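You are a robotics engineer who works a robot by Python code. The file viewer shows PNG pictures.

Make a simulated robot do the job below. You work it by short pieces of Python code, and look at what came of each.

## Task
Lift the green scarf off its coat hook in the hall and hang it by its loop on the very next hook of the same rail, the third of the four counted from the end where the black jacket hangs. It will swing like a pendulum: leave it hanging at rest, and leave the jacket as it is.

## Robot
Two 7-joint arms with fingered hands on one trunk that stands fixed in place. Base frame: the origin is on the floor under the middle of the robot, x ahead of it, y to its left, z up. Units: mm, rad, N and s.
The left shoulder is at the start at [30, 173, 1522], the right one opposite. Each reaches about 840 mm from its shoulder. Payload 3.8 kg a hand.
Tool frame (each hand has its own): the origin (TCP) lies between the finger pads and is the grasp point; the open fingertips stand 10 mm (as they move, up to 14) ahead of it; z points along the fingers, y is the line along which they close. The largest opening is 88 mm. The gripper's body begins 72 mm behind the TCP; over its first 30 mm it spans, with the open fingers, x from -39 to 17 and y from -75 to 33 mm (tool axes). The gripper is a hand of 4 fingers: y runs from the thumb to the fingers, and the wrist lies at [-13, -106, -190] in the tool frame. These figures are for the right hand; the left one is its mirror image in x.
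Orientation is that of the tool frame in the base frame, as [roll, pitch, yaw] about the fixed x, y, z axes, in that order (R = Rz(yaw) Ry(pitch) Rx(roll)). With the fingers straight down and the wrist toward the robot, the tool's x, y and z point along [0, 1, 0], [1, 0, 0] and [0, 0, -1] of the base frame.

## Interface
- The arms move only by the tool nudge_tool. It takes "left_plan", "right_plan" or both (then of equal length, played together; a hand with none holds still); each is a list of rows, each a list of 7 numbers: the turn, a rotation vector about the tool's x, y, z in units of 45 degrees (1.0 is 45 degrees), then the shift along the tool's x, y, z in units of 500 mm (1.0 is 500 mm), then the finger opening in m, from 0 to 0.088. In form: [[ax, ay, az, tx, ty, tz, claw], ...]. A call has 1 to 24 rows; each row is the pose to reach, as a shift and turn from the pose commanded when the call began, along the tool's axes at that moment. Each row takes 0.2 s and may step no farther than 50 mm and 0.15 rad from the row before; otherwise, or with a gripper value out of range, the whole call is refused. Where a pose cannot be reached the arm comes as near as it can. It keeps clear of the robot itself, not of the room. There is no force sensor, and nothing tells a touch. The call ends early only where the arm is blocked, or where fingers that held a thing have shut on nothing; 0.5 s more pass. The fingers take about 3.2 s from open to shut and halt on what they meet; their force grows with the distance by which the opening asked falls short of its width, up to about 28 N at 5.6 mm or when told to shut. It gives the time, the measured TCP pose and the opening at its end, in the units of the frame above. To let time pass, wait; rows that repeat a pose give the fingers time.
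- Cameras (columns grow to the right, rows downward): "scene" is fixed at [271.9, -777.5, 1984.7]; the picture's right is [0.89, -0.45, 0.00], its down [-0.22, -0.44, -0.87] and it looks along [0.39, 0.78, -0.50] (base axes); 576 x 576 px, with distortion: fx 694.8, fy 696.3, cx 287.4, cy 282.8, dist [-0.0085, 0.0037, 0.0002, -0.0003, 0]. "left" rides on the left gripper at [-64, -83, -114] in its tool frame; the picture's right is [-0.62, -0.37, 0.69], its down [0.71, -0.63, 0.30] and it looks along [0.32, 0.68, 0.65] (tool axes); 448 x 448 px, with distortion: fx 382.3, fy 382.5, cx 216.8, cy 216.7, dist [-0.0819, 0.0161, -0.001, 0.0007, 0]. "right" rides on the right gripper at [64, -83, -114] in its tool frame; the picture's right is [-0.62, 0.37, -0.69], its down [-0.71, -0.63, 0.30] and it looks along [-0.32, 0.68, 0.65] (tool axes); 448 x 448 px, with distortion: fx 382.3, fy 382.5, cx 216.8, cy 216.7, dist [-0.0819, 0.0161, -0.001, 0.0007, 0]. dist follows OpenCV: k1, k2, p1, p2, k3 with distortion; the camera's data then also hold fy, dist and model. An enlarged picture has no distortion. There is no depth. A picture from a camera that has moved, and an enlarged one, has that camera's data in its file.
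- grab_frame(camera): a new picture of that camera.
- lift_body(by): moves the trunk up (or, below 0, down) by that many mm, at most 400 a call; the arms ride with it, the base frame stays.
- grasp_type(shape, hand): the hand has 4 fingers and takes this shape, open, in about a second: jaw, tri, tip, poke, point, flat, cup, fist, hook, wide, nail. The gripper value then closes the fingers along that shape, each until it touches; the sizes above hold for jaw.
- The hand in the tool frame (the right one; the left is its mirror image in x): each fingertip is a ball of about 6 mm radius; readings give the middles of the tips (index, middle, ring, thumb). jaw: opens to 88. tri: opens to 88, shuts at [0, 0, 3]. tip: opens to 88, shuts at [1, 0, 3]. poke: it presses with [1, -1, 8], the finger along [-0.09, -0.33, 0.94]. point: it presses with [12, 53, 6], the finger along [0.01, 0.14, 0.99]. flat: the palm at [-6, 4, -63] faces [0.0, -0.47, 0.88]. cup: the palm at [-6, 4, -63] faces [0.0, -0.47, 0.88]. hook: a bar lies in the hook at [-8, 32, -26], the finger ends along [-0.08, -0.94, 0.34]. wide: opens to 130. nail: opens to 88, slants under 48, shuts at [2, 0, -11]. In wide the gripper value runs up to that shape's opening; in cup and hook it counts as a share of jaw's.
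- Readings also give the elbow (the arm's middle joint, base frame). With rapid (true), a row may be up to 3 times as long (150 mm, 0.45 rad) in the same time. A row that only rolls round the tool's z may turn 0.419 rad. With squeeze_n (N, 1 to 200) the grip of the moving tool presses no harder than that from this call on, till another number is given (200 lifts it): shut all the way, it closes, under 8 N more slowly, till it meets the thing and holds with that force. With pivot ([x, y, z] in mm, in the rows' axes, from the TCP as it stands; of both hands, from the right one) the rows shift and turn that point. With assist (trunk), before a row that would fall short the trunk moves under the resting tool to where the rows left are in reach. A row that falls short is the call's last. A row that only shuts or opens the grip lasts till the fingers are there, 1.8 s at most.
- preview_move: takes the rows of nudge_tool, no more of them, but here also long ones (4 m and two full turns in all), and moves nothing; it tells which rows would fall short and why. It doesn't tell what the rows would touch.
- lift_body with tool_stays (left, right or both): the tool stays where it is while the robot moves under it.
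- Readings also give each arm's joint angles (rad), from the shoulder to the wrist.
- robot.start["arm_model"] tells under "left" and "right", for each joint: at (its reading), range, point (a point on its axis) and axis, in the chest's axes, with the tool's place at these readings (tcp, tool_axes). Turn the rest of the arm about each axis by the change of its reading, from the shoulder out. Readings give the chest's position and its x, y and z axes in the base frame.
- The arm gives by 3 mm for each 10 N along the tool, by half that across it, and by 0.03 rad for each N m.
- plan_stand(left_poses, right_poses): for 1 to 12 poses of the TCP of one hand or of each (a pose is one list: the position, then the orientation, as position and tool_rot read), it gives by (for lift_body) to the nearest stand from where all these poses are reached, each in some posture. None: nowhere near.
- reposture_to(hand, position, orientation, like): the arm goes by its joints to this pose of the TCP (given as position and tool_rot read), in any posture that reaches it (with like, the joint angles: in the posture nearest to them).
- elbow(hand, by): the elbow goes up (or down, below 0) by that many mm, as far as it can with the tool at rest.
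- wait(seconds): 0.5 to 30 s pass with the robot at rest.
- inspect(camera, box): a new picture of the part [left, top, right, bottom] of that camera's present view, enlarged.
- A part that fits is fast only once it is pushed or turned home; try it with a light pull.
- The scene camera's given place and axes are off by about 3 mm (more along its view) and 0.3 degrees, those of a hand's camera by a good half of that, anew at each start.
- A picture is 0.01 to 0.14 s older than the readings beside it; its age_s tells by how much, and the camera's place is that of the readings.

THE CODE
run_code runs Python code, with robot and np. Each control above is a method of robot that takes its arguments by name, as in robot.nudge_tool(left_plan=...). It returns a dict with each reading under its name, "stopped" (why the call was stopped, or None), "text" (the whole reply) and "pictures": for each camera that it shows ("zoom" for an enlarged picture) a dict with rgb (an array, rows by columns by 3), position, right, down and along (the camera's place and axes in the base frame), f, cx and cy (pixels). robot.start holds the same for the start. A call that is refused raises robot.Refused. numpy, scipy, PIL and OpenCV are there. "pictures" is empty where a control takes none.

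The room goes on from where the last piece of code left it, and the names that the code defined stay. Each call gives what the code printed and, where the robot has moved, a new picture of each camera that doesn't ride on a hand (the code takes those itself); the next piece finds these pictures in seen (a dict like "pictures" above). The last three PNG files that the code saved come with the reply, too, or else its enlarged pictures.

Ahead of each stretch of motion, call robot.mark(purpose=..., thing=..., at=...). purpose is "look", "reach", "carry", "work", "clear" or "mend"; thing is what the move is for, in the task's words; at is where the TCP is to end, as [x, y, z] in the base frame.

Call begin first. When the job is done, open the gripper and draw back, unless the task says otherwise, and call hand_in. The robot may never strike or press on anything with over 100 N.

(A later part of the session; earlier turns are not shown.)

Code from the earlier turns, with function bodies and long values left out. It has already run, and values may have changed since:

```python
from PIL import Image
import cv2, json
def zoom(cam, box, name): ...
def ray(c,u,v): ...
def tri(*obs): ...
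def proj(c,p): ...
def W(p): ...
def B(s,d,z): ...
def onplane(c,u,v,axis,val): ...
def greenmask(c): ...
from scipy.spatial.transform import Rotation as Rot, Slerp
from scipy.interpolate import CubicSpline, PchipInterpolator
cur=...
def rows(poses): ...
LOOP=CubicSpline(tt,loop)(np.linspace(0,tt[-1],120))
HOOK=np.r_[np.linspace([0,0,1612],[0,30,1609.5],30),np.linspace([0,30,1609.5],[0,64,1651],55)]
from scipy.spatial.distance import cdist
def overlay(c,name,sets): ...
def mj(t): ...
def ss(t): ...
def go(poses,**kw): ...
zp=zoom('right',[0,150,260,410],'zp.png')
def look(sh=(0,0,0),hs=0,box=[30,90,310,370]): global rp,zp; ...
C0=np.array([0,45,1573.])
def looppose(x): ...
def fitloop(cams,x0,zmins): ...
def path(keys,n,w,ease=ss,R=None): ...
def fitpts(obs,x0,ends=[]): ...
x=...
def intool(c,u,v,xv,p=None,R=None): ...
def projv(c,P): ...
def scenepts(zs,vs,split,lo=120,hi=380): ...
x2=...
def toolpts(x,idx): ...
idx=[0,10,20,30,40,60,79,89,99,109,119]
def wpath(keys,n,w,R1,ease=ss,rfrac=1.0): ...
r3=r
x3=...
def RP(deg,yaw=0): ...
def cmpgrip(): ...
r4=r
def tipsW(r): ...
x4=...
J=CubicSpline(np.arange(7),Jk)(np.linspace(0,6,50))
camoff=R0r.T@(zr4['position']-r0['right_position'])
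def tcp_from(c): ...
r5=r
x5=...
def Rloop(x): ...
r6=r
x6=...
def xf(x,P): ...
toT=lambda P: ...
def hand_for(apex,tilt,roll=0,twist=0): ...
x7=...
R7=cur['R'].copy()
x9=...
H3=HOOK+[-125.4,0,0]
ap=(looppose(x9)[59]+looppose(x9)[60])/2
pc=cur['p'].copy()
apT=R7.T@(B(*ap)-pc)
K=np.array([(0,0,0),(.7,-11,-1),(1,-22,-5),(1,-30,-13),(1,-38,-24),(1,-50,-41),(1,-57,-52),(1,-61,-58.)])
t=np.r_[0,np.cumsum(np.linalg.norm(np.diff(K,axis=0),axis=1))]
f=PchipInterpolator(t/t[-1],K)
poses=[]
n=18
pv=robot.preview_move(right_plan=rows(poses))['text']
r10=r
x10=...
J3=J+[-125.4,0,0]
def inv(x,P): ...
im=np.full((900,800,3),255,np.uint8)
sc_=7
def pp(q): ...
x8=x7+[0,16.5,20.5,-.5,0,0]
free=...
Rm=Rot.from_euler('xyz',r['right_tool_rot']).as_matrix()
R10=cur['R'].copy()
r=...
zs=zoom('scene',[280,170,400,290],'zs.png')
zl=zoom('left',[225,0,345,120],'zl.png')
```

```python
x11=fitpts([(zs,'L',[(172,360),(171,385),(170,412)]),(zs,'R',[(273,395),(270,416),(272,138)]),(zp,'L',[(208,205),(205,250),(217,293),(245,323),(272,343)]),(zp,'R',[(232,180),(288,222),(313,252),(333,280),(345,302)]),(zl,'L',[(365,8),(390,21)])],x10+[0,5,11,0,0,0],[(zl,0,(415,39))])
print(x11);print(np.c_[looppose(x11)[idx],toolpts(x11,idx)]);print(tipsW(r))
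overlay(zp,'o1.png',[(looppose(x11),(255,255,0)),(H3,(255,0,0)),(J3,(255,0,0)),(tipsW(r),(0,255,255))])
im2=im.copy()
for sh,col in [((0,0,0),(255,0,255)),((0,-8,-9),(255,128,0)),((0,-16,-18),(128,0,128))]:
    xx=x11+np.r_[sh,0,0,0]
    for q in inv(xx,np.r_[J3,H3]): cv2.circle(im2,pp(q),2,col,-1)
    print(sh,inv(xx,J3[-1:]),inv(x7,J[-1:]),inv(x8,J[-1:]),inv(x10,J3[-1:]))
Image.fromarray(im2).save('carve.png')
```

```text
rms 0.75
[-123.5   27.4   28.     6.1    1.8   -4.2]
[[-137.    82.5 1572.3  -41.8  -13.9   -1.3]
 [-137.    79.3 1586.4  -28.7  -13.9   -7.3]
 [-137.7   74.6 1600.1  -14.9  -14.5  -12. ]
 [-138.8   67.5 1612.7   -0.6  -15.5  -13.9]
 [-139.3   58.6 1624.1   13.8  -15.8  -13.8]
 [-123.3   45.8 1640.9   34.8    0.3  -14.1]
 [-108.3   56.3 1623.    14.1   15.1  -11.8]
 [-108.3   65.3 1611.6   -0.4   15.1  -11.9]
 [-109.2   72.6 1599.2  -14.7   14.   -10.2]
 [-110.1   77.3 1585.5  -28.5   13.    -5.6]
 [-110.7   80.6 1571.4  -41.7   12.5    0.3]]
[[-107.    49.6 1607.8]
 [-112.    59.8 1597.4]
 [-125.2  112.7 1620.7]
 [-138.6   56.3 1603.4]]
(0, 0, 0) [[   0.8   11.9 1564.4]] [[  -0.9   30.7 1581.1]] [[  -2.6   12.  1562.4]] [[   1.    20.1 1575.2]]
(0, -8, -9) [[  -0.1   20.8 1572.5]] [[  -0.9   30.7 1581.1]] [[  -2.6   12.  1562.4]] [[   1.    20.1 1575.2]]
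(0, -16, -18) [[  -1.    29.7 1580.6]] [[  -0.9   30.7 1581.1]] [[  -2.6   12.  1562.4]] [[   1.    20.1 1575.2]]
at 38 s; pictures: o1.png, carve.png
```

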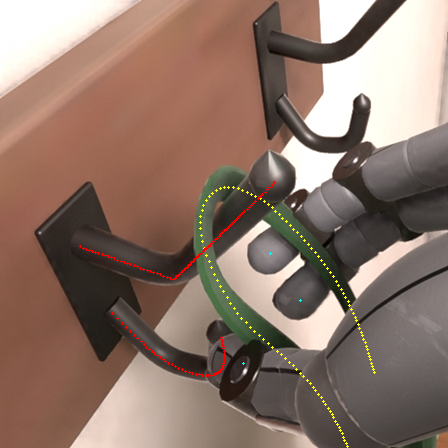

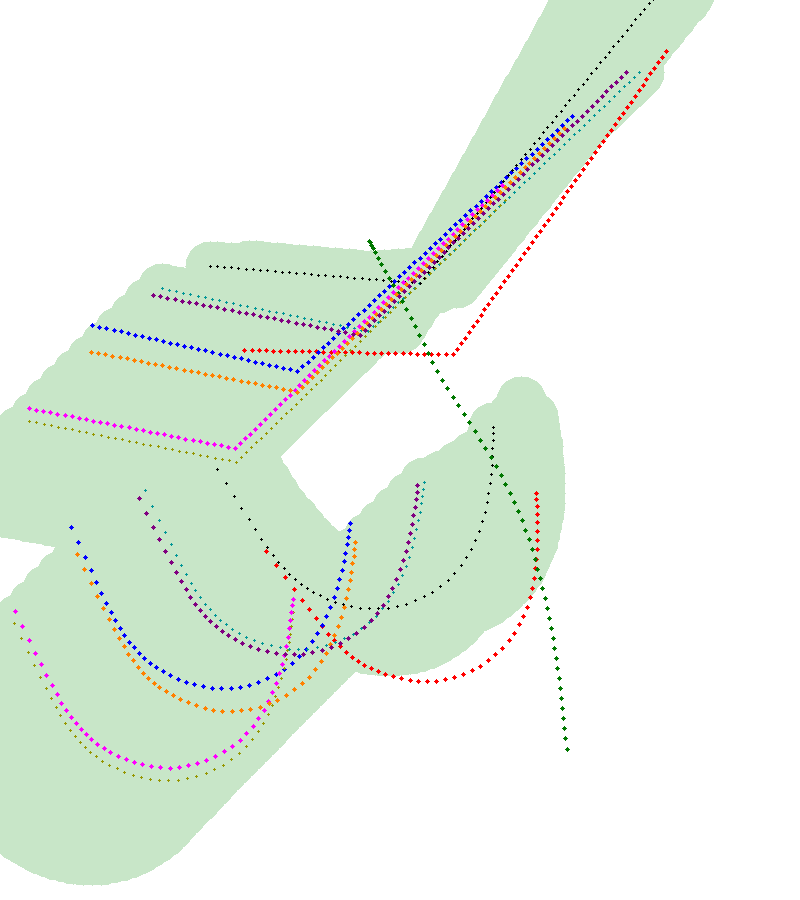

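```python
w11=W(cur['p'])
robot.mark(purpose='carry',thing='green scarf',at=[float(v) for v in B(*(w11+[0,-22,-24]))])
def err(r): return W(r['right_position'])-W(cur['p'])
r=go(wpath([w11+[0,-7,-3],w11+[0,-14,-10.5]],5,.016,R10));print(r['chest position'],err(r))
look((-125.4,0,0),-125.4)
zs=zoom('scene',[280,170,400,290],'zs.png');cmpgrip()
zl=zoom('left',[225,0,345,120],'zl.png')
```

```text
t 39.1 W [-121.1   51.5 1598.9] cmd [-122.7   41.  1593.5] roterr [-0.3 -0.6 -0.2] w 22.8
[[5.9, 14.7, 3.1], [-8.0, 10.3, 1.3], [-21.9, -2.8, -54.9], [-1.2, -15.1, 0.6]] [-0.171, 0.581, 0.098, 1.442, 1.707, -0.391, -0.838] [232.4, -224.0, 1769.7]
[-2.4, -3.5, 1521.1] [ 1.6 10.5  5.4]
at 39 s; pictures: scene, zs.png, o1.png, zl.png
```

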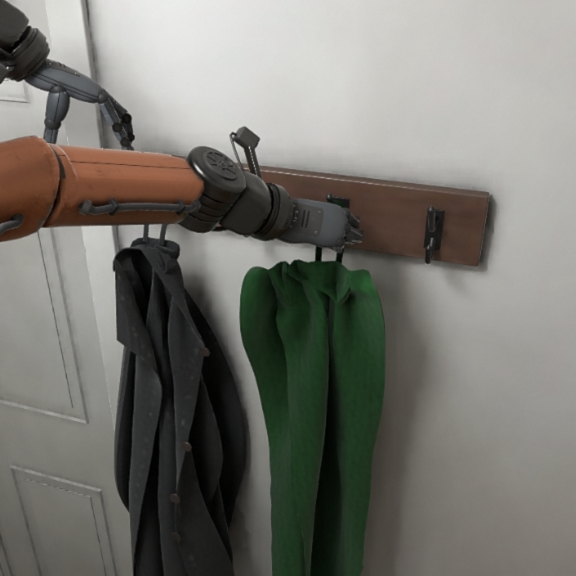

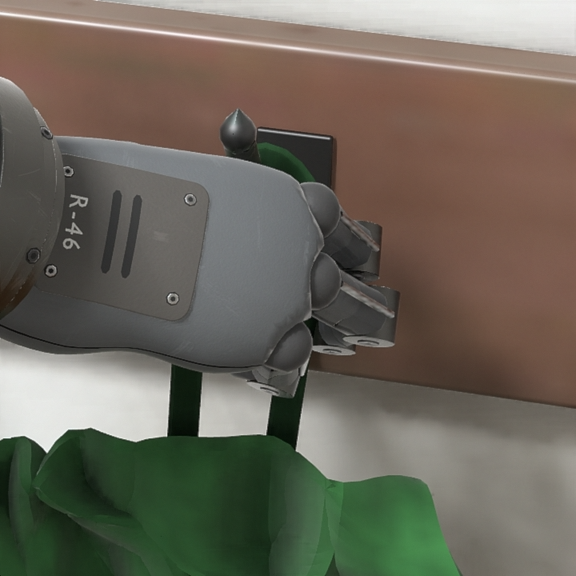

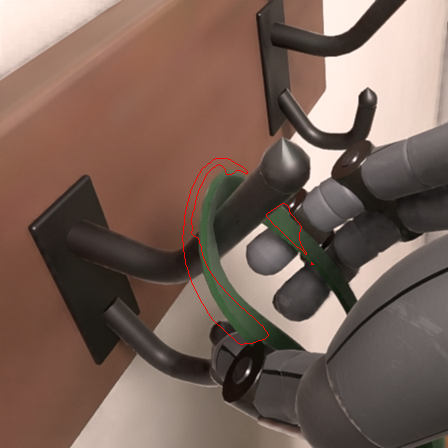

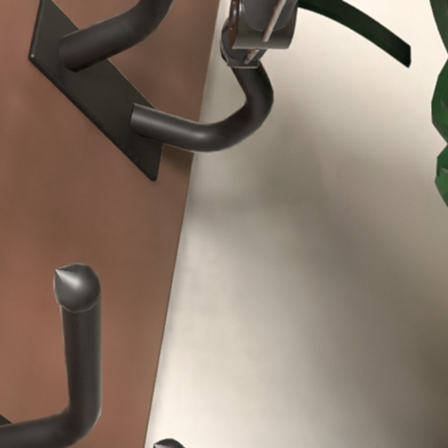

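```python
r12=r
x12=fitpts([(zs,'L',[(186,372),(185,400),(184,428)]),(zs,'R',[(287,405),(284,430),(287,155)]),(zp,'L',[(211,207),(208,250),(220,293),(248,324),(275,344)]),(zp,'R',[(232,182),(288,223),(313,254),(333,282),(345,304)]),(zl,'L',[(340,14),(385,37)])],x11+[2,-4,-5,0,0,0],[(zl,0,(410,55))])
print(x12,inv(x12,J3[-1:]))
robot.mark(purpose='mend',thing='green scarf',at=[float(v) for v in B(-123.3,42,1604)])
r=go([(B(*p),R10,.016) for p in [(-122.7,48,1597.5),(-123,53,1603),(-123.3,52.5,1607),(-123.3,49.5,1607.3),(-123.3,46,1606),(-123.3,43.5,1605),(-123.3,42,1604)]]);print(r['chest position'],err(r))
look((-125.4,0,0),-125.4)
zs=zoom('scene',[280,170,400,290],'zs.png');cmpgrip()
zl=zoom('left',[225,0,345,120],'zl.png')
```

```text
rms 0.94
[-120.1   24.7   22.6    8.4    2.6   -6.4] [[  -1.7   14.7 1570.6]]
t 40.8 W [-121.    53.  1605.2] cmd [-123.3   42.  1604. ] roterr [-0.1 -0.8  0.1] w 22.8
[[5.9, 14.7, 3.1], [-8.0, 10.3, 1.3], [-21.9, -2.8, -54.9], [-1.2, -15.1, 0.6]] [-0.159, 0.574, 0.124, 1.429, 1.754, -0.41, -0.895] [230.2, -224.0, 1769.7]
[-2.2, -3.7, 1521.1] [ 2.3 11.   1.2]
at 41 s; pictures: scene, zs.png, o1.png, zl.png
```

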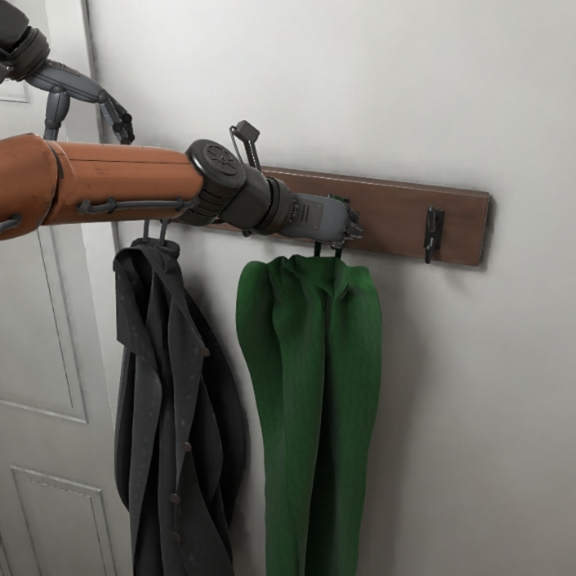

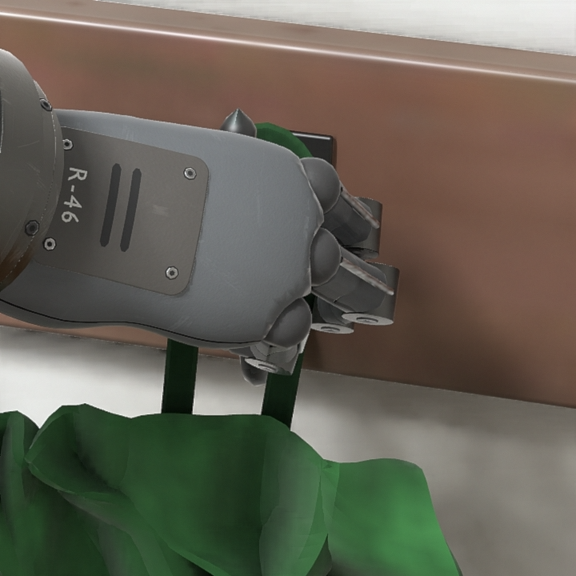

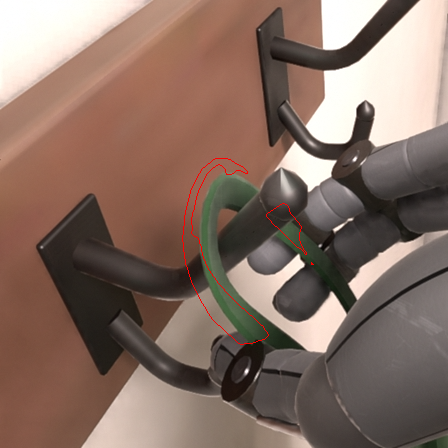

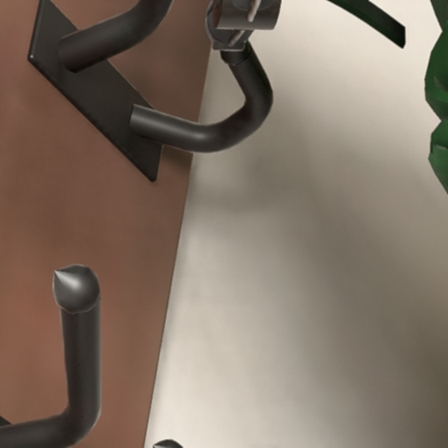

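```python
r13=r;print(r['text'])
am=robot.start['arm_model']
def fk(q,side='right'):
    m=am[side];pts=np.array(m['point'],float);ax=np.array(m['axis'],float);tcp=np.array(m['tcp'],float);Rt=np.array(m['tool_axes']).T
    for i in range(7):
        Ri=Rot.from_rotvec(ax[i]*(q[i]-m['at'][i])).as_matrix();c=pts[i].copy()
        pts[i+1:]=(pts[i+1:]-c)@Ri.T+c;ax[i+1:]=ax[i+1:]@Ri.T;tcp=Ri@(tcp-c)+c;Rt=Ri@Rt
    return pts,ax,tcp,Rt
Q={'6':([-0.161,0.859,-0.113,1.15,0.958,-0.349,0.152],[.9,1,1522.4]),'7':([0.08,0.911,0.408,0.787,2.155,-0.606,-1.691],[.5,.5,1521.2]),'9':([-0.058,0.431,0.25,1.499,1.946,-0.525,-1.176],[.2,.7,1521]),'10':([-0.194,0.597,0.073,1.442,1.669,-0.396,-0.808],[-5.8,-2.4,1521.5]),'11':([-0.162,0.545,0.105,1.475,1.723,-0.38,-0.846],[.4,.8,1521.8]),'12':([-0.171,0.581,0.098,1.442,1.707,-0.391,-0.838],[-2.4,-3.5,1521.1]),'13':([-0.159,0.574,0.124,1.429,1.754,-0.41,-0.895],[-2.2,-3.7,1521.1])}
for k,(q,c) in Q.items():
    pts,ax,tcp,Rt=fk(q);print(k,[(p+c).round().tolist() for p in pts[3:]],[W(p+c).round().tolist() for p in pts[5:]],W(tcp+c))
za=zoom('scene',[0,0,400,400],'za.png')
zb=zoom('scene',[180,100,380,300],'zb.png')
ll=robot.grab_frame(camera='left')['pictures']['left'];rr=robot.grab_frame(camera='right')['pictures']['right']
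Image.fromarray(np.hstack([ll['rgb'],rr['rgb']])).save('lr.png')
```

```text
time: 40.8
left_position: [422.4, 59.2, 1701.7]
left_tool_rot: [3.139, -0.001, 1.572]
left_width: 87.6
left_shape: jaw
left_fingertips: [[-4.9, 49.0, 2.0], [9.5, 49.8, 3.5], [23.2, 50.9, 0.3], [0.7, -50.1, 1.6]]
left_joint angles: [-0.651, 0.082, -0.005, 1.623, -0.693, 1.145, 0.731]
left_elbow: [76.9, 246.2, 1834.4]
right_position: [688.0, -84.1, 1605.2]
right_tool_rot: [-3.141, -0.908, 0.8]
right_width: 22.8
right_shape: tri
right_fingertips: [[5.9, 14.7, 3.1], [-8.0, 10.3, 1.3], [-21.9, -2.8, -54.9], [-1.2, -15.1, 0.6]]
right_joint angles: [-0.159, 0.574, 0.124, 1.429, 1.754, -0.41, -0.895]
right_elbow: [230.2, -224.0, 1769.7]
right joints allow a turn about the tool's z of: [1.047, -0.175]
trunk travel left (down, up): [-529.0, 61.0]
chest position: [-2.2, -3.7, 1521.1]
chest axes: [[1.0, -0.0004, 0.0016], [0.0004, 1.0, 0.0024], [-0.0016, -0.0024, 1.0]]
6 [[295.0, -199.0, 1709.0], [396.0, -189.0, 1704.0], [579.0, -151.0, 1627.0], [646.0, -161.0, 1610.0]] [[-150.0, 177.0, 1627.0], [-96.0, 137.0, 1610.0]] [  -2.2   25.9 1576.1]
7 [[305.0, -239.0, 1680.0], [403.0, -240.0, 1708.0], [601.0, -195.0, 1706.0], [659.0, -195.0, 1668.0]] [[-104.0, 193.0, 1706.0], [-63.0, 152.0, 1668.0]] [  -0.9   44.1 1586.2]
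9 [[195.0, -251.0, 1789.0], [293.0, -224.0, 1800.0], [473.0, -144.0, 1756.0], [532.0, -144.0, 1718.0]] [[-231.0, 247.0, 1756.0], [-189.0, 206.0, 1718.0]] [-127.1   98.4 1635.8]
10 [[230.0, -220.0, 1768.0], [328.0, -192.0, 1767.0], [502.0, -114.0, 1698.0], [563.0, -113.0, 1664.0]] [[-231.0, 206.0, 1698.0], [-189.0, 162.0, 1664.0]] [-125.2   49.1 1591.1]
11 [[224.0, -228.0, 1776.0], [322.0, -200.0, 1776.0], [498.0, -123.0, 1712.0], [559.0, -120.0, 1677.0]] [[-228.0, 215.0, 1712.0], [-187.0, 170.0, 1677.0]] [-125.3   54.6 1606.1]
12 [[230.0, -226.0, 1770.0], [328.0, -199.0, 1770.0], [503.0, -122.0, 1704.0], [564.0, -120.0, 1670.0]] [[-225.0, 210.0, 1704.0], [-183.0, 165.0, 1670.0]] [-120.7   51.2 1598.1]
13 [[229.0, -229.0, 1770.0], [327.0, -201.0, 1773.0], [503.0, -122.0, 1712.0], [564.0, -120.0, 1678.0]] [[-225.0, 211.0, 1712.0], [-183.0, 166.0, 1678.0]] [-121.2   52.1 1605.2]
at 41 s; pictures: za.png, zb.png, lr.png
```

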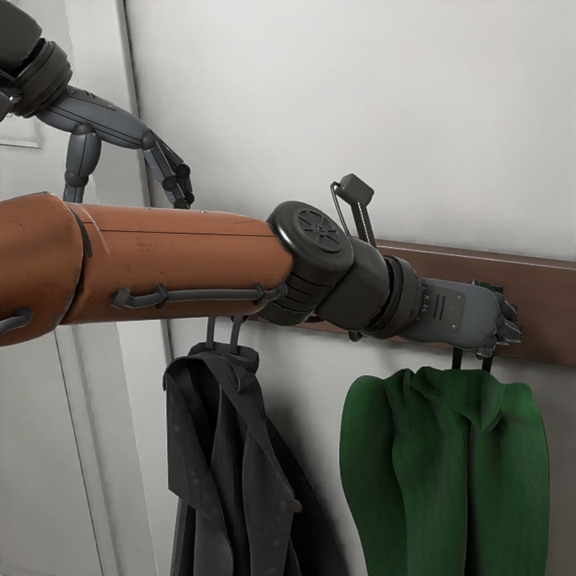

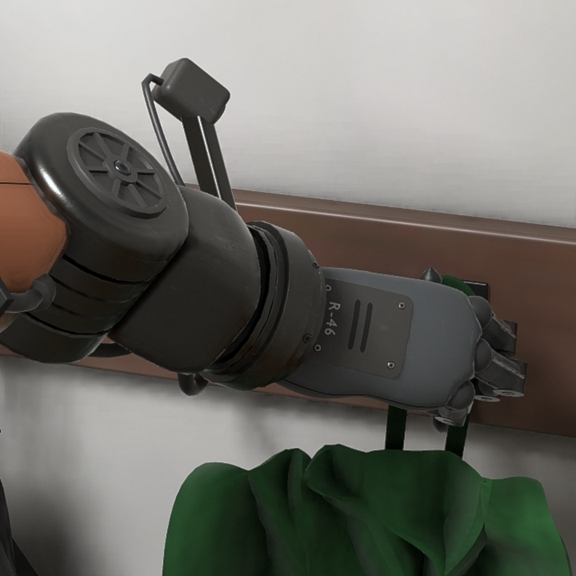

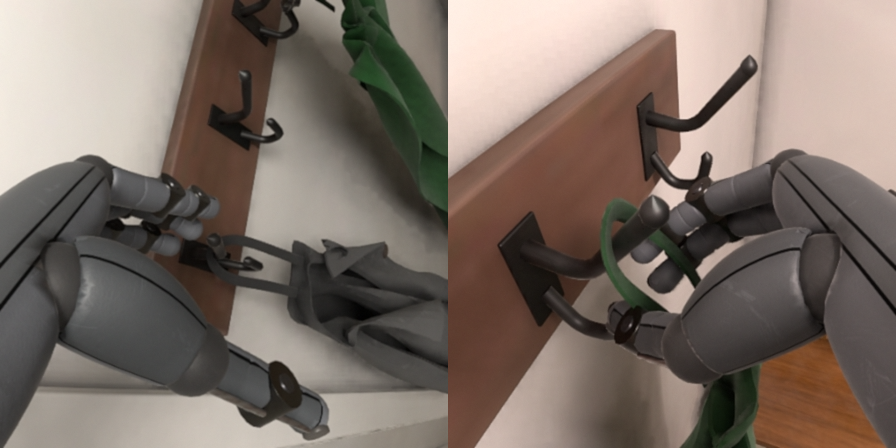

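```python
pe=(-124,52,1595.5)
robot.mark(purpose='carry',thing='green scarf',at=[float(v) for v in B(*pe)])
r=go([(B(*p),R10,.016) for p in [(-123.5,49,1603),(-123.8,53,1601),(-124,52.7,1597.5),pe]]);print(r['chest position'],err(r))
robot.mark(purpose='clear',thing='green scarf',at=[float(v) for v in B(*pe)])
r=go([(B(*pe),R10,w) for w in (.022,.026,.030,.034,.038,.042,.048,.056)]);print(r['chest position'],err(r))
look((-125.4,0,0),-125.4,box=[30,120,350,440])
zs=zoom('scene',[280,170,400,290],'zs.png')
zl=zoom('left',[225,0,345,120],'zl.png')
```

```text
t 42.1 W [-124.5   53.9 1601.7] cmd [-124.    52.  1595.5] roterr [-0.2 -0.1 -0.3] w 22.8
[[5.4, 16.1, 3.1], [-7.5, 10.5, -0.4], [-21.9, -2.8, -54.9], [1.4, -13.9, 1.8]] [-0.175, 0.552, 0.089, 1.482, 1.672, -0.377, -0.796] [226.4, -224.6, 1775.7]
[-0.6, -0.5, 1522.3] [-0.5  1.9  6.2]
t 46.8 W [-125.4   50.5 1598.5] cmd [-124.    52.  1595.5] roterr [ 0.  -0.  -0.2] w 58.4
[[6.5, 33.7, 2.6], [-6.5, 32.8, 2.4], [-20.9, -5.0, -46.8], [0.4, -36.2, 0.4]] [-0.175, 0.559, 0.087, 1.48, 1.667, -0.37, -0.784] [229.4, -225.5, 1774.2]
[2.0, 0.8, 1521.0] [-1.4 -1.5  3. ]
at 47 s; pictures: scene, o1.png, zs.png, zl.png
```

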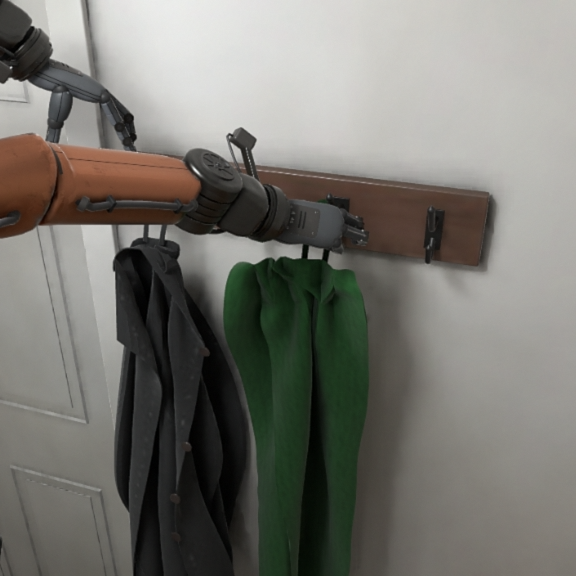

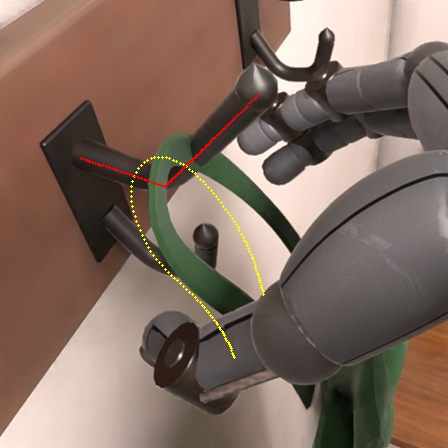

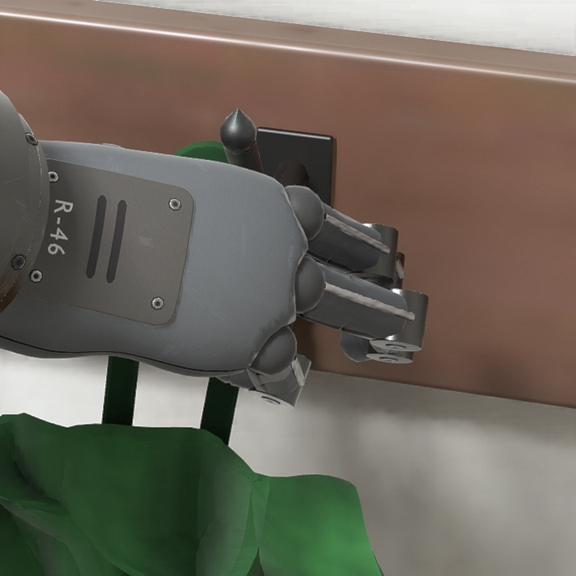

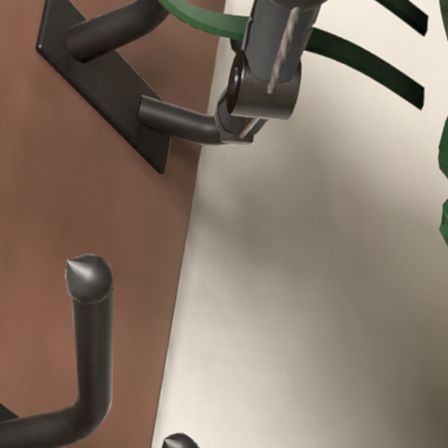

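```python
r14=r;zp14=zp
x14=fitpts([(zs,'L',[(123,365),(120,395),(118,418),(205,152)]),(zs,'R',[(222,392),(217,425)]),(zp,'L',[(160,170),(161,215),(178,258),(208,288),(235,306)]),(zp,'R',[(215,165),(245,188),(272,215),(292,241)]),(zl,'L',[(190,17),(225,26),(330,47),(380,68)]),(zl,'R',[(400,5)])],x12+[-12,0,0,0,0,0],[(zl,0,(424,100)),(zl,119,(427,26))])
print(x14);print(np.c_[looppose(x14)[idx],toolpts(x14,idx)]);print(tipsW(r))
overlay(zp,'o1.png',[(looppose(x14),(255,255,0)),(H3,(255,0,0)),(J3,(255,0,0)),(tipsW(r),(0,255,255))])
overlay(zl,'o2.png',[(looppose(x14),(255,255,0)),(H3,(255,0,0)),(J3,(255,0,0)),(tipsW(r),(0,255,255))])
print('loop-prong',cdist(looppose(x14),H3).min(),'loop-J',cdist(looppose(x14),J3).min())
x13=x12+[0,1.5,6.3,0,2,0]
for k,xx,o in [('orig',np.zeros(6),0),('1',x,0),('2',x2,0),('3B',x3,0),('4',x4,0),('5',x5,0),('6',x6,0),('7',x7,0),('10B',x10,1),('11',x11,1),('12B',x12,1),('13B',x13,1),('14',x14,1)]:
    print(k,'Jtip',inv(xx,(J3 if o else J)[-1]),'Jfront',inv(xx,(J3 if o else J)[36]),'Jbot',inv(xx,(J3 if o else J)[23]),'elbow',inv(xx,(H3 if o else HOOK)[30]),'ball',inv(xx,(H3 if o else HOOK)[-1]))
zz=zoom('right',[110,170,270,330],'zz.png')
```

```text
rms 0.65
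[-137.3   27.    21.3   11.2    3.1   -5.1]
[[-151.3   84.8 1566.9  -45.6  -26.6   -7.9]
 [-151.1   80.3 1580.7  -31.9  -26.2  -12.6]
 [-151.5   74.5 1593.9  -17.8  -26.6  -15.9]
 [-152.5   66.2 1605.8   -3.4  -27.4  -16.5]
 [-152.9   56.3 1616.4   11.1  -27.5  -15.1]
 [-136.8   41.9 1631.6   31.7  -11.1  -13. ]
 [-122.    53.8 1614.4   10.7    3.4  -12.3]
 [-122.    63.7 1603.9   -3.8    3.2  -13.8]
 [-123.1   72.1 1592.2  -18.2    1.9  -13.4]
 [-124.2   78.1 1579.   -32.2    0.6  -10.2]
 [-125.    82.6 1565.3  -45.9   -0.3   -5.5]]
[[ -91.9   43.8 1602.2]
 [ -92.6   51.9 1591.9]
 [-129.5  100.5 1610.2]
 [-161.6   50.6 1598.5]]
loop-prong 2.001756212154102 loop-J 27.301900856475104
orig Jtip [   0.    40.5 1589. ] Jfront [   0.    38.  1572.8] Jbot [   0.    24.1 1563. ] elbow [   0.    30.  1609.5] ball [   0.   64. 1651.]
1 Jtip [   4.4   45.8 1589.1] Jfront [   2.9   43.5 1572.9] Jbot [   0.    29.9 1563.2] elbow [   4.1   35.3 1609.5] ball [  12.3   68.5 1650.9]
2 Jtip [   6.8   46.3 1590.4] Jfront [   6.6   46.5 1574. ] Jbot [   4.8   34.7 1562. ] elbow [   5.3   32.5 1608.8] ball [   9.6   58.6 1655.5]
3B Jtip [   6.7   46.6 1579.6] Jfront [   5.1   45.3 1563.3] Jbot [   2.3   32.4 1552.7] elbow [   6.7   34.8 1599.3] ball [  15.    65.2 1642.6]
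4 Jtip [   6.6   39.7 1583.8] Jfront [   3.5   39.3 1567.7] Jbot [  -2.1   27.4 1557. ] elbow [   6.2   27.2 1603.1] ball [  22.4   54.4 1646.4]
5 Jtip [   7.6   43.2 1589.8] Jfront [   4.7   42.4 1573.7] Jbot [  -0.    29.9 1563.2] elbow [   7.9   31.  1609.4] ball [  21.9   59.8 1652.4]
6 Jtip [   5.7   44.5 1592.6] Jfront [   4.2   44.8 1576.3] Jbot [   0.2   33.2 1564.6] elbow [   4.3   30.9 1611.2] ball [  15.1   56.5 1657.1]
7 Jtip [  -0.9   30.7 1581.1] Jfront [  -2.1   26.2 1565.3] Jbot [  -2.9   11.3 1557.3] elbow [   0.3   22.7 1602.6] ball [   3.6   61.4 1639.6]
10B Jtip [   1.    20.1 1575.2] Jfront [   1.    15.4 1559.5] Jbot [   2.     0.4 1551.7] elbow [   2.    12.5 1596.9] ball [  -0.2   51.8 1633.4]
11 Jtip [   0.8   11.9 1564.4] Jfront [   1.6    7.7 1548.6] Jbot [   2.9   -7.  1540.3] elbow [   0.9    3.7 1585.9] ball [  -3.    41.8 1623.5]
12B Jtip [  -1.7   14.7 1570.6] Jfront [  -0.6    9.9 1555. ] Jbot [   1.4   -5.1 1547.4] elbow [  -1.7    7.4 1592.4] ball [  -7.7   46.8 1628.4]
13B Jtip [  -0.9   12.4 1564.5] Jfront [   0.8    7.6 1548.9] Jbot [   3.2   -7.4 1541.4] elbow [  -1.6    5.  1586.3] ball [  -8.9   44.3 1622.1]
14 Jtip [  14.8   14.4 1574.5] Jfront [  16.     8.8 1559.1] Jbot [  17.8   -6.6 1552.3] elbow [  14.4    8.  1596.7] ball [   9.    49.2 1630.6]
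at 47 s; pictures: o1.png, o2.png, zz.png
```

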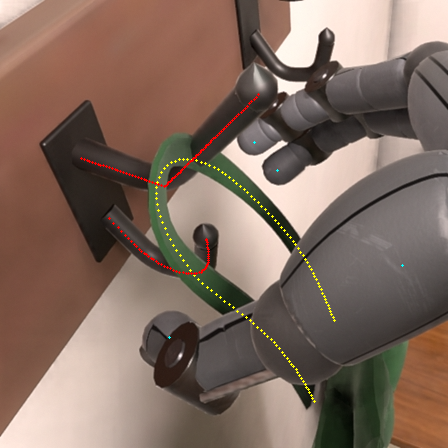

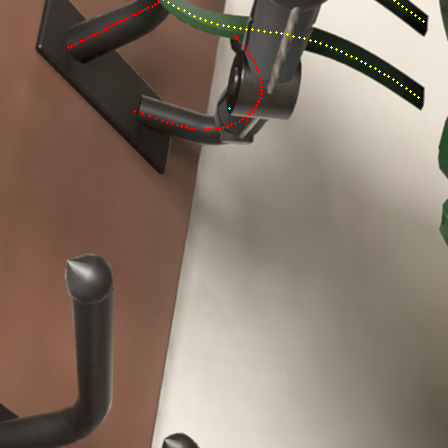

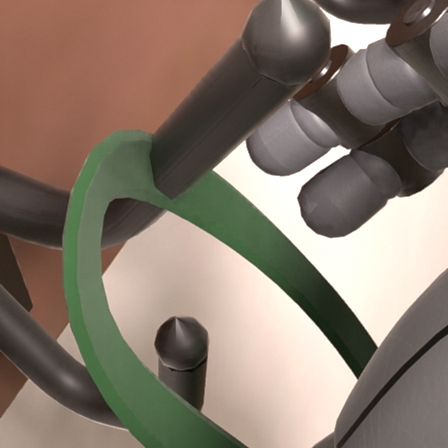

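```python
zl14=zl;zs14=zs
r=robot.wait(seconds=1.0);print(r['time'],W(r['right_position']),r['right_width'],r['right_fingertips'],r['chest position'],r['left_position'])
def cmp(old,new,name):
    cs,_=cv2.findContours(cv2.medianBlur(greenmask(old).astype(np.uint8),5),cv2.RETR_LIST,cv2.CHAIN_APPROX_NONE)
    b=new['rgb'].copy();cv2.drawContours(b,cs,-1,(255,0,0),1);Image.fromarray(b).save(name)
zp=zoom('right',[30,120,350,440],'zp.png');cmp(zp14,zp,'zp.png')
zl2_=zoom('left',[260,0,320,60],'zl2_.png')
zt_=zoom('right',[120,300,240,420],'zt_.png')
Image.fromarray(np.clip(zt_['rgb']*1.6,0,255).astype(np.uint8)).save('zt_.png')
```

```text
47.8 [-126.2   51.3 1598.3] 56.0 [[6.5, 33.7, 2.6], [-6.5, 32.8, 2.4], [-21.0, -5.3, -46.0], [-1.7, -35.4, 0.9]] [1.6, 0.9, 1521.0] [425.0, 64.1, 1700.5]
at 48 s; pictures: scene, zp.png, zl2_.png, zt_.png
```

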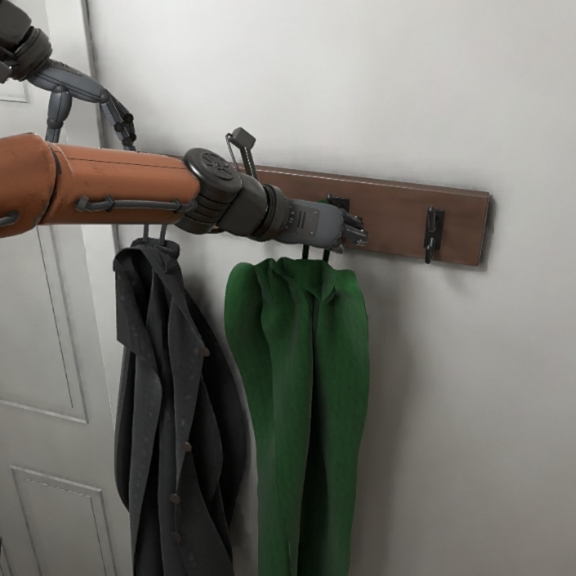

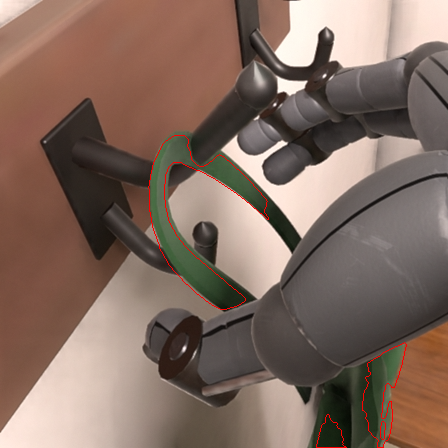

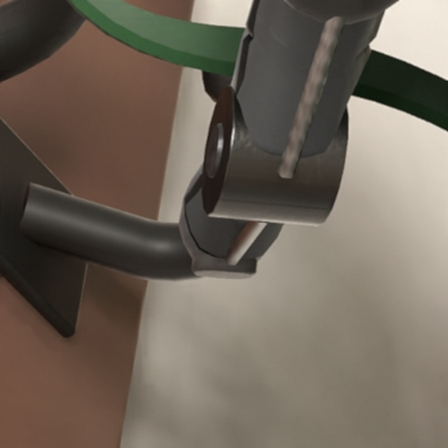

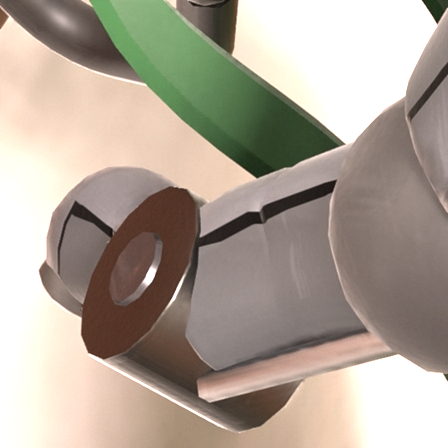

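```python
pe2=(-117.5,48,1590)
robot.mark(purpose='mend',thing="green scarf's loop",at=[float(v) for v in B(*pe2)])
r=go(wpath([pe2],5,.056,R10));print(r['chest position'],err(r))
def views():
    global zp,zs,zl
    zp=zoom('right',[30,120,350,440],'zp.png');zs=zoom('scene',[280,170,400,290],'zs.png');zl=zoom('left',[225,0,345,120],'zl.png')
views()
```

```text
t 49.2 W [-120.2   49.6 1594.5] cmd [-117.5   48.  1590. ] roterr [ 0.2 -0.3 -0.3] w 57.4
[[6.5, 33.7, 2.6], [-6.5, 32.8, 2.4], [-21.4, -5.9, -46.9], [0.3, -34.9, 2.9]] [-0.166, 0.579, 0.089, 1.457, 1.674, -0.365, -0.799] [233.6, -225.3, 1772.6]
[0.6, 1.4, 1521.5] [-2.7  1.6  4.5]
at 49 s; pictures: scene, zp.png, zs.png, zl.png
```

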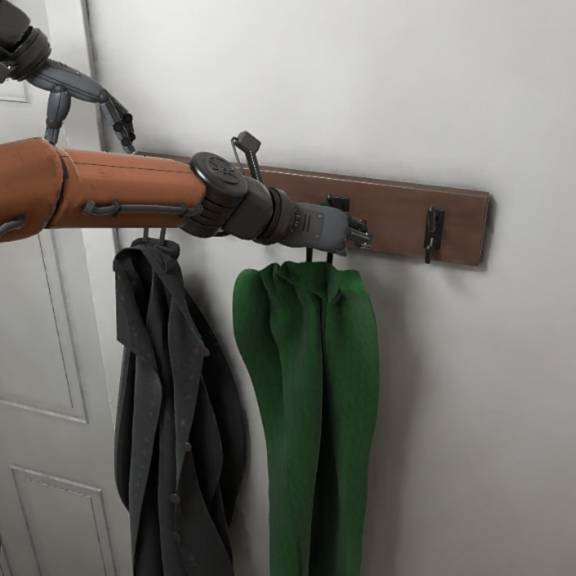

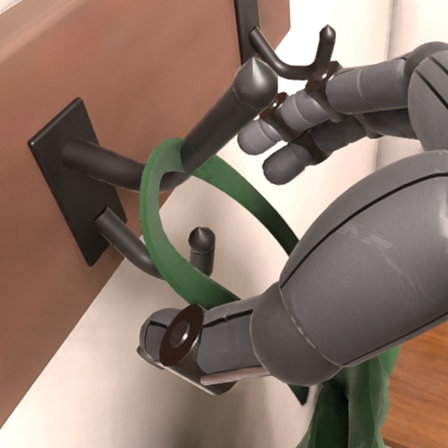

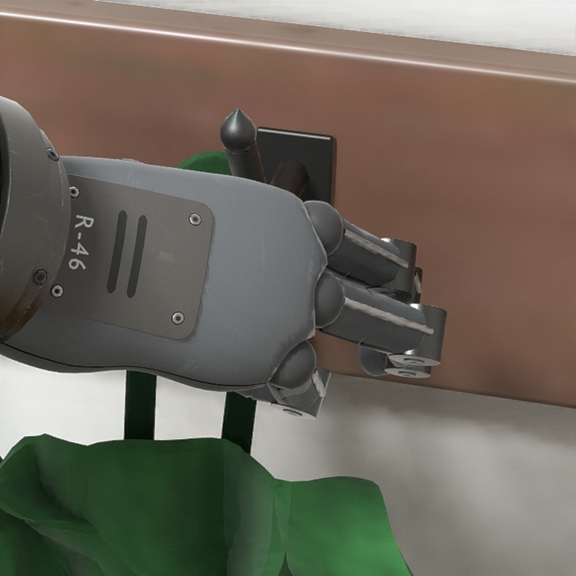

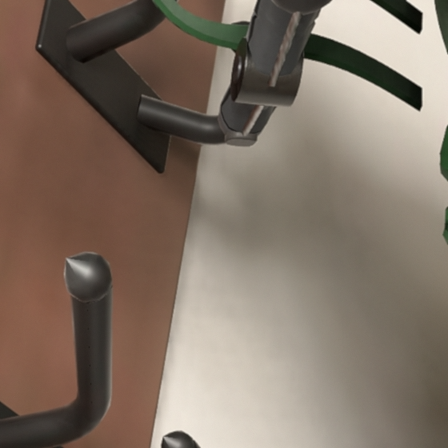

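```python
r15=r;zp15=zp;zs15=zs;zl15=zl
x15=fitpts([(zs,'L',[(141,378),(140,405),(139,432),(208,163)]),(zs,'R',[(240,402),(237,435)]),(zp,'L',[(152,178),(152,220),(168,262),(195,288),(215,300)]),(zp,'R',[(205,165),(240,188),(268,215),(290,241)]),(zl,'L',[(185,22),(225,37),(330,51),(380,70)]),(zl,'R',[(400,3)])],x14,[(zl,0,(421,101)),(zl,119,(421,23))])
print(x15);print(np.c_[looppose(x15)[idx],toolpts(x15,idx)]);print(tipsW(r),inv(x15,tipsW(r)),inv(x14,tipsW(r14)))
for xx in (x14,x15):
    P=inv(xx,H3);print([P[i] for i in (30,40,45,50,55,60)],inv(xx,J3[-1]),cdist(looppose(xx),H3).min())
zz=zoom('right',[110,180,210,280],'zz.png')
zz2=zoom('scene',[305,185,355,235],'zz2.png')
zz3=zoom('left',[235,0,295,60],'zz3.png')
```

```text
rms 0.6
[-133.8   23.9   17.5    9.2   -1.    -3.9]
[[-145.9   80.5 1561.7  -44.4  -26.5   -4. ]
 [-146.6   76.5 1575.6  -30.9  -27.1   -9.3]
 [-148.    71.1 1589.   -17.   -28.3  -13.2]
 [-149.7   63.3 1601.    -2.7  -29.8  -14.3]
 [-150.6   53.8 1611.9   11.8  -30.5  -13.4]
 [-135.5   40.2 1628.8   33.2  -15.   -13.1]
 [-119.7   51.7 1612.3   12.9    0.5  -12.5]
 [-119.1   61.2 1601.4   -1.6    0.9  -13.4]
 [-119.4   69.2 1589.3  -16.     0.3  -12.3]
 [-119.7   74.6 1575.9  -30.    -0.1   -8.5]
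 [-119.6   78.7 1562.   -43.5   -0.1   -3.2]]
[[ -86.7   42.9 1598.1]
 [ -87.4   50.9 1588. ]
 [-125.   100.  1606.1]
 [-155.2   48.  1592.9]] [[  48.9   23.7 1583.7]
 [  47.5   30.  1572.3]
 [   6.8   78.7 1583.2]
 [ -19.8   23.4 1579.2]] [[  47.1   23.3 1588.3]
 [  46.3   29.1 1576.6]
 [   4.5   76.6 1583.2]
 [ -22.7   22.7 1580.2]]
[array([  14.4,    8. , 1596.7]), array([  13.4,   15.7, 1602.9]), array([  12.9,   19.5, 1606.1]), array([  12.4,   23.3, 1609.2]), array([  11.9,   27.1, 1612.4]), array([  11.4,   30.9, 1615.5])] [  14.8   14.4 1574.5] 2.001756212154102
[array([  11.3,   10.3, 1597.8]), array([  10.9,   17.8, 1604.4]), array([  10.8,   21.5, 1607.7]), array([  10.6,   25.2, 1611. ]), array([  10.4,   28.9, 1614.3]), array([  10.2,   32.6, 1617.5])] [  10.3   17.4 1575.9] 0.8960172752637205
at 49 s; pictures: zz.png, zz2.png, zz3.png
```

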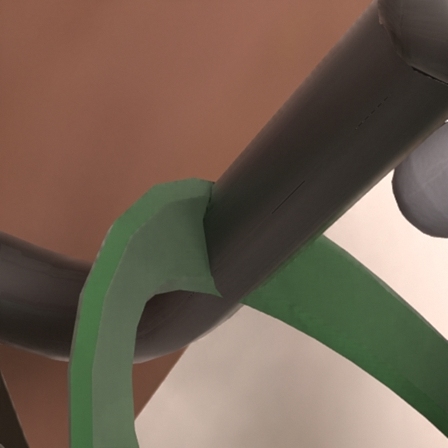

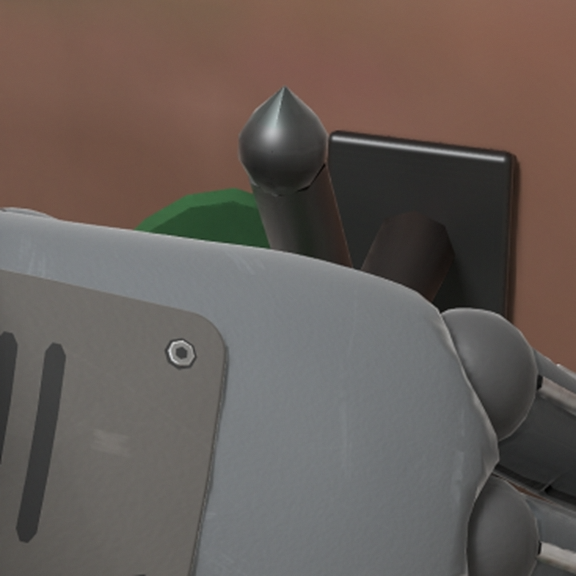

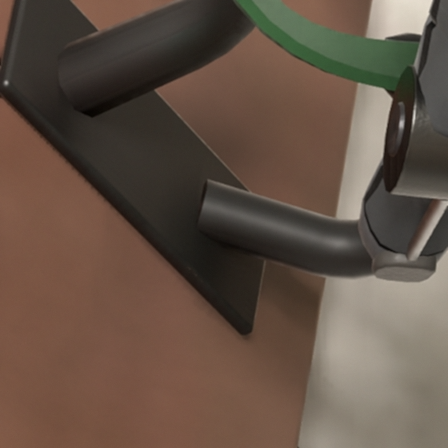

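```python
pe3=(-126,50,1593)
robot.mark(purpose='mend',thing="green scarf's loop",at=[float(v) for v in B(*pe3)])
poses=[(p,R,.056-.005*(i+1)) for i,(p,R,w) in enumerate(wpath([pe3],6,0,R10,ease=lambda t:t))]+[(B(*pe3),R10,.011)]
r=go(poses);print(r['chest position'],err(r))
views()
```

```text
t 50.9 W [-127.6   48.9 1594.3] cmd [-126.   50. 1593.] roterr [-0.3 -0.5 -0.4] w 30.7
[[6.3, 24.5, 4.0], [-7.3, 11.9, -0.4], [-21.9, -2.3, -52.4], [-0.3, -19.1, 1.7]] [-0.183, 0.567, 0.08, 1.484, 1.646, -0.379, -0.764] [227.3, -224.5, 1774.2]
[0.3, 0.7, 1521.8] [-1.6 -1.1  1.3]
at 51 s; pictures: scene, zp.png, zs.png, zl.png
```

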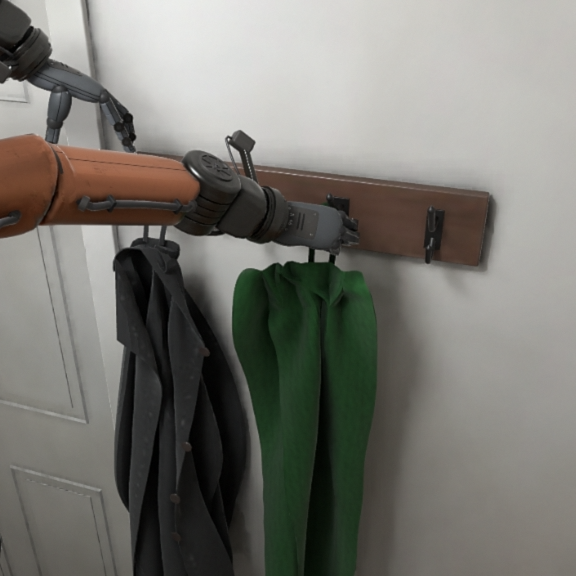

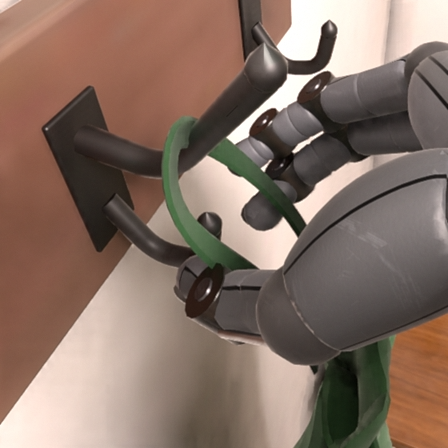

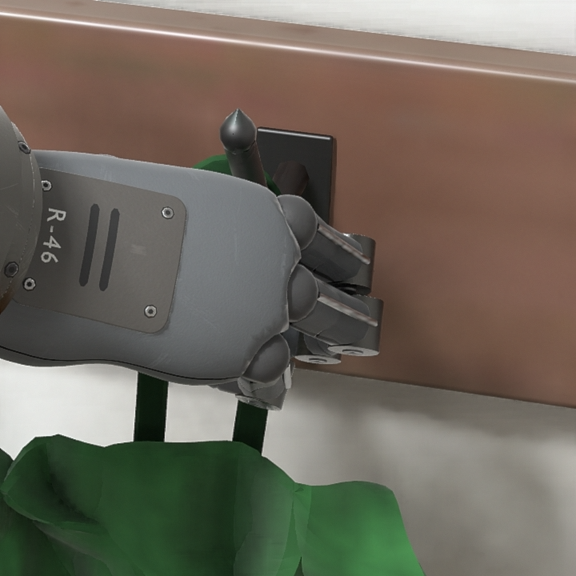

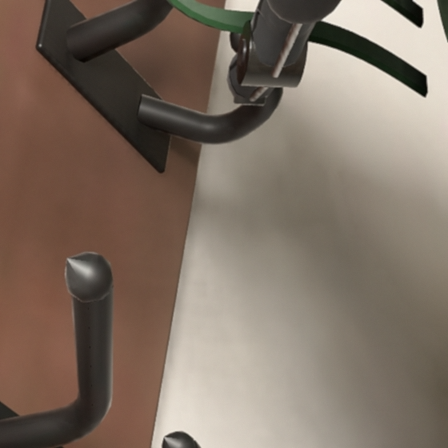

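```python
r16=r;zp16=zp;zs16=zs;zl16=zl
x16=fitpts([(zs,'L',[(152,385),(151,410),(149,436),(215,166)]),(zs,'R',[(252,412),(249,438)]),(zp,'L',[(172,160),(173,195),(188,228),(212,251),(228,261)]),(zp,'R',[(225,151),(250,172),(275,195),(295,220)]),(zl,'L',[(200,12),(230,22),(330,37),(380,56)]),(zl,'R',[(405,3)])],x15,[(zl,0,(426,88)),(zl,119,(422,19))])
print(x16);print(np.c_[looppose(x16)[idx],toolpts(x16,idx)]);print(tipsW(r),inv(x16,tipsW(r)))
P=inv(x16,H3);print([P[i] for i in (30,40,45,50,55,60)],inv(x16,J3[-1]),cdist(looppose(x16),H3).min())
zz=zoom('right',[120,180,270,330],'zz.png')
Image.fromarray(np.clip(zz['rgb']*1.5,0,255).astype(np.uint8)).save('zz.png')
for k,xx,rr_ in [('3',x3,r3),('4',x4,r4),('5',x5,r5),('6',x6,r6),('10',x10,r10),('12',x12,r12)]: print(k,inv(xx,tipsW(rr_))[[0,1,3]].round(1).tolist())
```

```text
rms 0.65
[-130.4   24.2   16.8   10.1    1.6   -9.1]
[[-142.9   82.4 1561.8  -45.9  -16.1   -6.5]
 [-143.2   78.2 1575.7  -32.4  -16.3  -11.7]
 [-144.4   72.7 1589.1  -18.5  -17.2  -15.5]
 [-146.2   64.9 1601.1   -4.1  -18.7  -16.6]
 [-147.4   55.3 1611.9   10.3  -19.7  -15.7]
 [-132.7   40.1 1627.8   31.9   -4.6  -13.5]
 [-116.8   50.5 1610.6   11.7   10.9  -11.3]
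 [-115.9   60.1 1599.8   -2.7   11.6  -12.4]
 [-116.1   68.3 1587.9  -17.1   11.1  -11.5]
 [-116.6   74.  1574.6  -31.2   10.4   -7.9]
 [-116.8   78.3 1560.8  -44.7   10.1   -2.8]]
[[-103.3   41.4 1597. ]
 [-115.6   53.4 1588.9]
 [-129.1  103.7 1609. ]
 [-146.7   48.  1592.9]] [[  30.8   23.6 1585.4]
 [  17.1   31.9 1575.1]
 [  -4.9   82.1 1585.9]
 [ -13.    22.3 1579.5]]
[array([  10.2,   11.1, 1599.4]), array([   8.9,   18.5, 1605.8]), array([   8.3,   22.2, 1609.1]), array([   7.6,   25.9, 1612.3]), array([   7. ,   29.7, 1615.5]), array([   6.3,   33.4, 1618.7])] [   9.4   17.7 1577.3] 1.1112902451323403
3 [[23.1, 35.5, 1576.8], [21.6, 41.5, 1562.5], [-18.5, 46.7, 1572.5]]
4 [[21.5, 32.4, 1575.3], [21.3, 40.6, 1561.3], [-4.9, 45.9, 1573.3]]
5 [[42.5, 48.5, 1592.5], [42.4, 54.7, 1579.7], [-21.6, 68.1, 1596.9]]
6 [[17.3, 29.0, 1582.6], [16.1, 35.9, 1570.3], [-17.6, 32.4, 1579.1]]
10 [[17.1, 26.1, 1582.2], [11.4, 35.4, 1571.5], [-15.1, 28.6, 1577.1]]
12 [[15.8, 23.4, 1583.2], [11.1, 31.4, 1571.8], [-14.2, 26.1, 1576.9]]
at 51 s; pictures: zz.png
```

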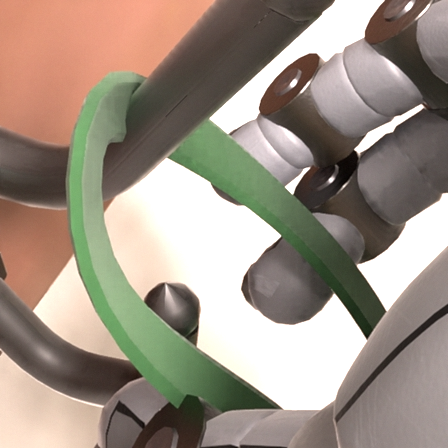

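```python
ap16=(looppose(x16)[59]+looppose(x16)[60])/2; apT=R10.T@(B(*ap16)-cur['p']);print(ap16)
def hp(ap,dt,tw=0):
    R=Rloop(np.r_[0,0,0,dt,0,tw])@R10
    return B(*ap)-R@apT,R
def seg(a,b,n,w,ease=ss):
    a=np.array(a,float);b=np.array(b,float);out=[]
    for i in range(1,n+1):
        c=a+(b-a)*ease(i/n);out.append((*hp(c[:3],c[3],c[4]),w))
    return out
A0=(*ap16,0,0);A1=(-127.5,38.5,1628,5,3);A2=(-127,33,1621.5,5.5,3)
robot.mark(purpose='carry',thing='green scarf',at=[float(v) for v in hp((-126,25,1616),-6,3)[0]])
r=go(seg(A0,A1,4,.011,lambda t:t**1.5)+seg(A1,A2,4,.011,lambda t:1-(1-t)**1.5));print(r['chest position'],err(r))
views()
```

```text
[-133.4   40.2 1627.8]
t 52.9 W [-120.4   49.3 1592.8] cmd [-120.2   46.5 1587.8] roterr [-0.3 -0.1 -0.4] w 24.8
[[8.6, 21.2, 3.7], [-8.5, 10.0, 0.4], [-22.3, -3.2, -54.8], [1.1, -14.0, 0.1]] [-0.187, 0.609, 0.124, 1.393, 1.785, -0.525, -0.946] [238.5, -216.1, 1768.0]
[0.0, 0.3, 1522.7] [-0.2  2.8  5. ]
at 53 s; pictures: scene, zp.png, zs.png, zl.png
```

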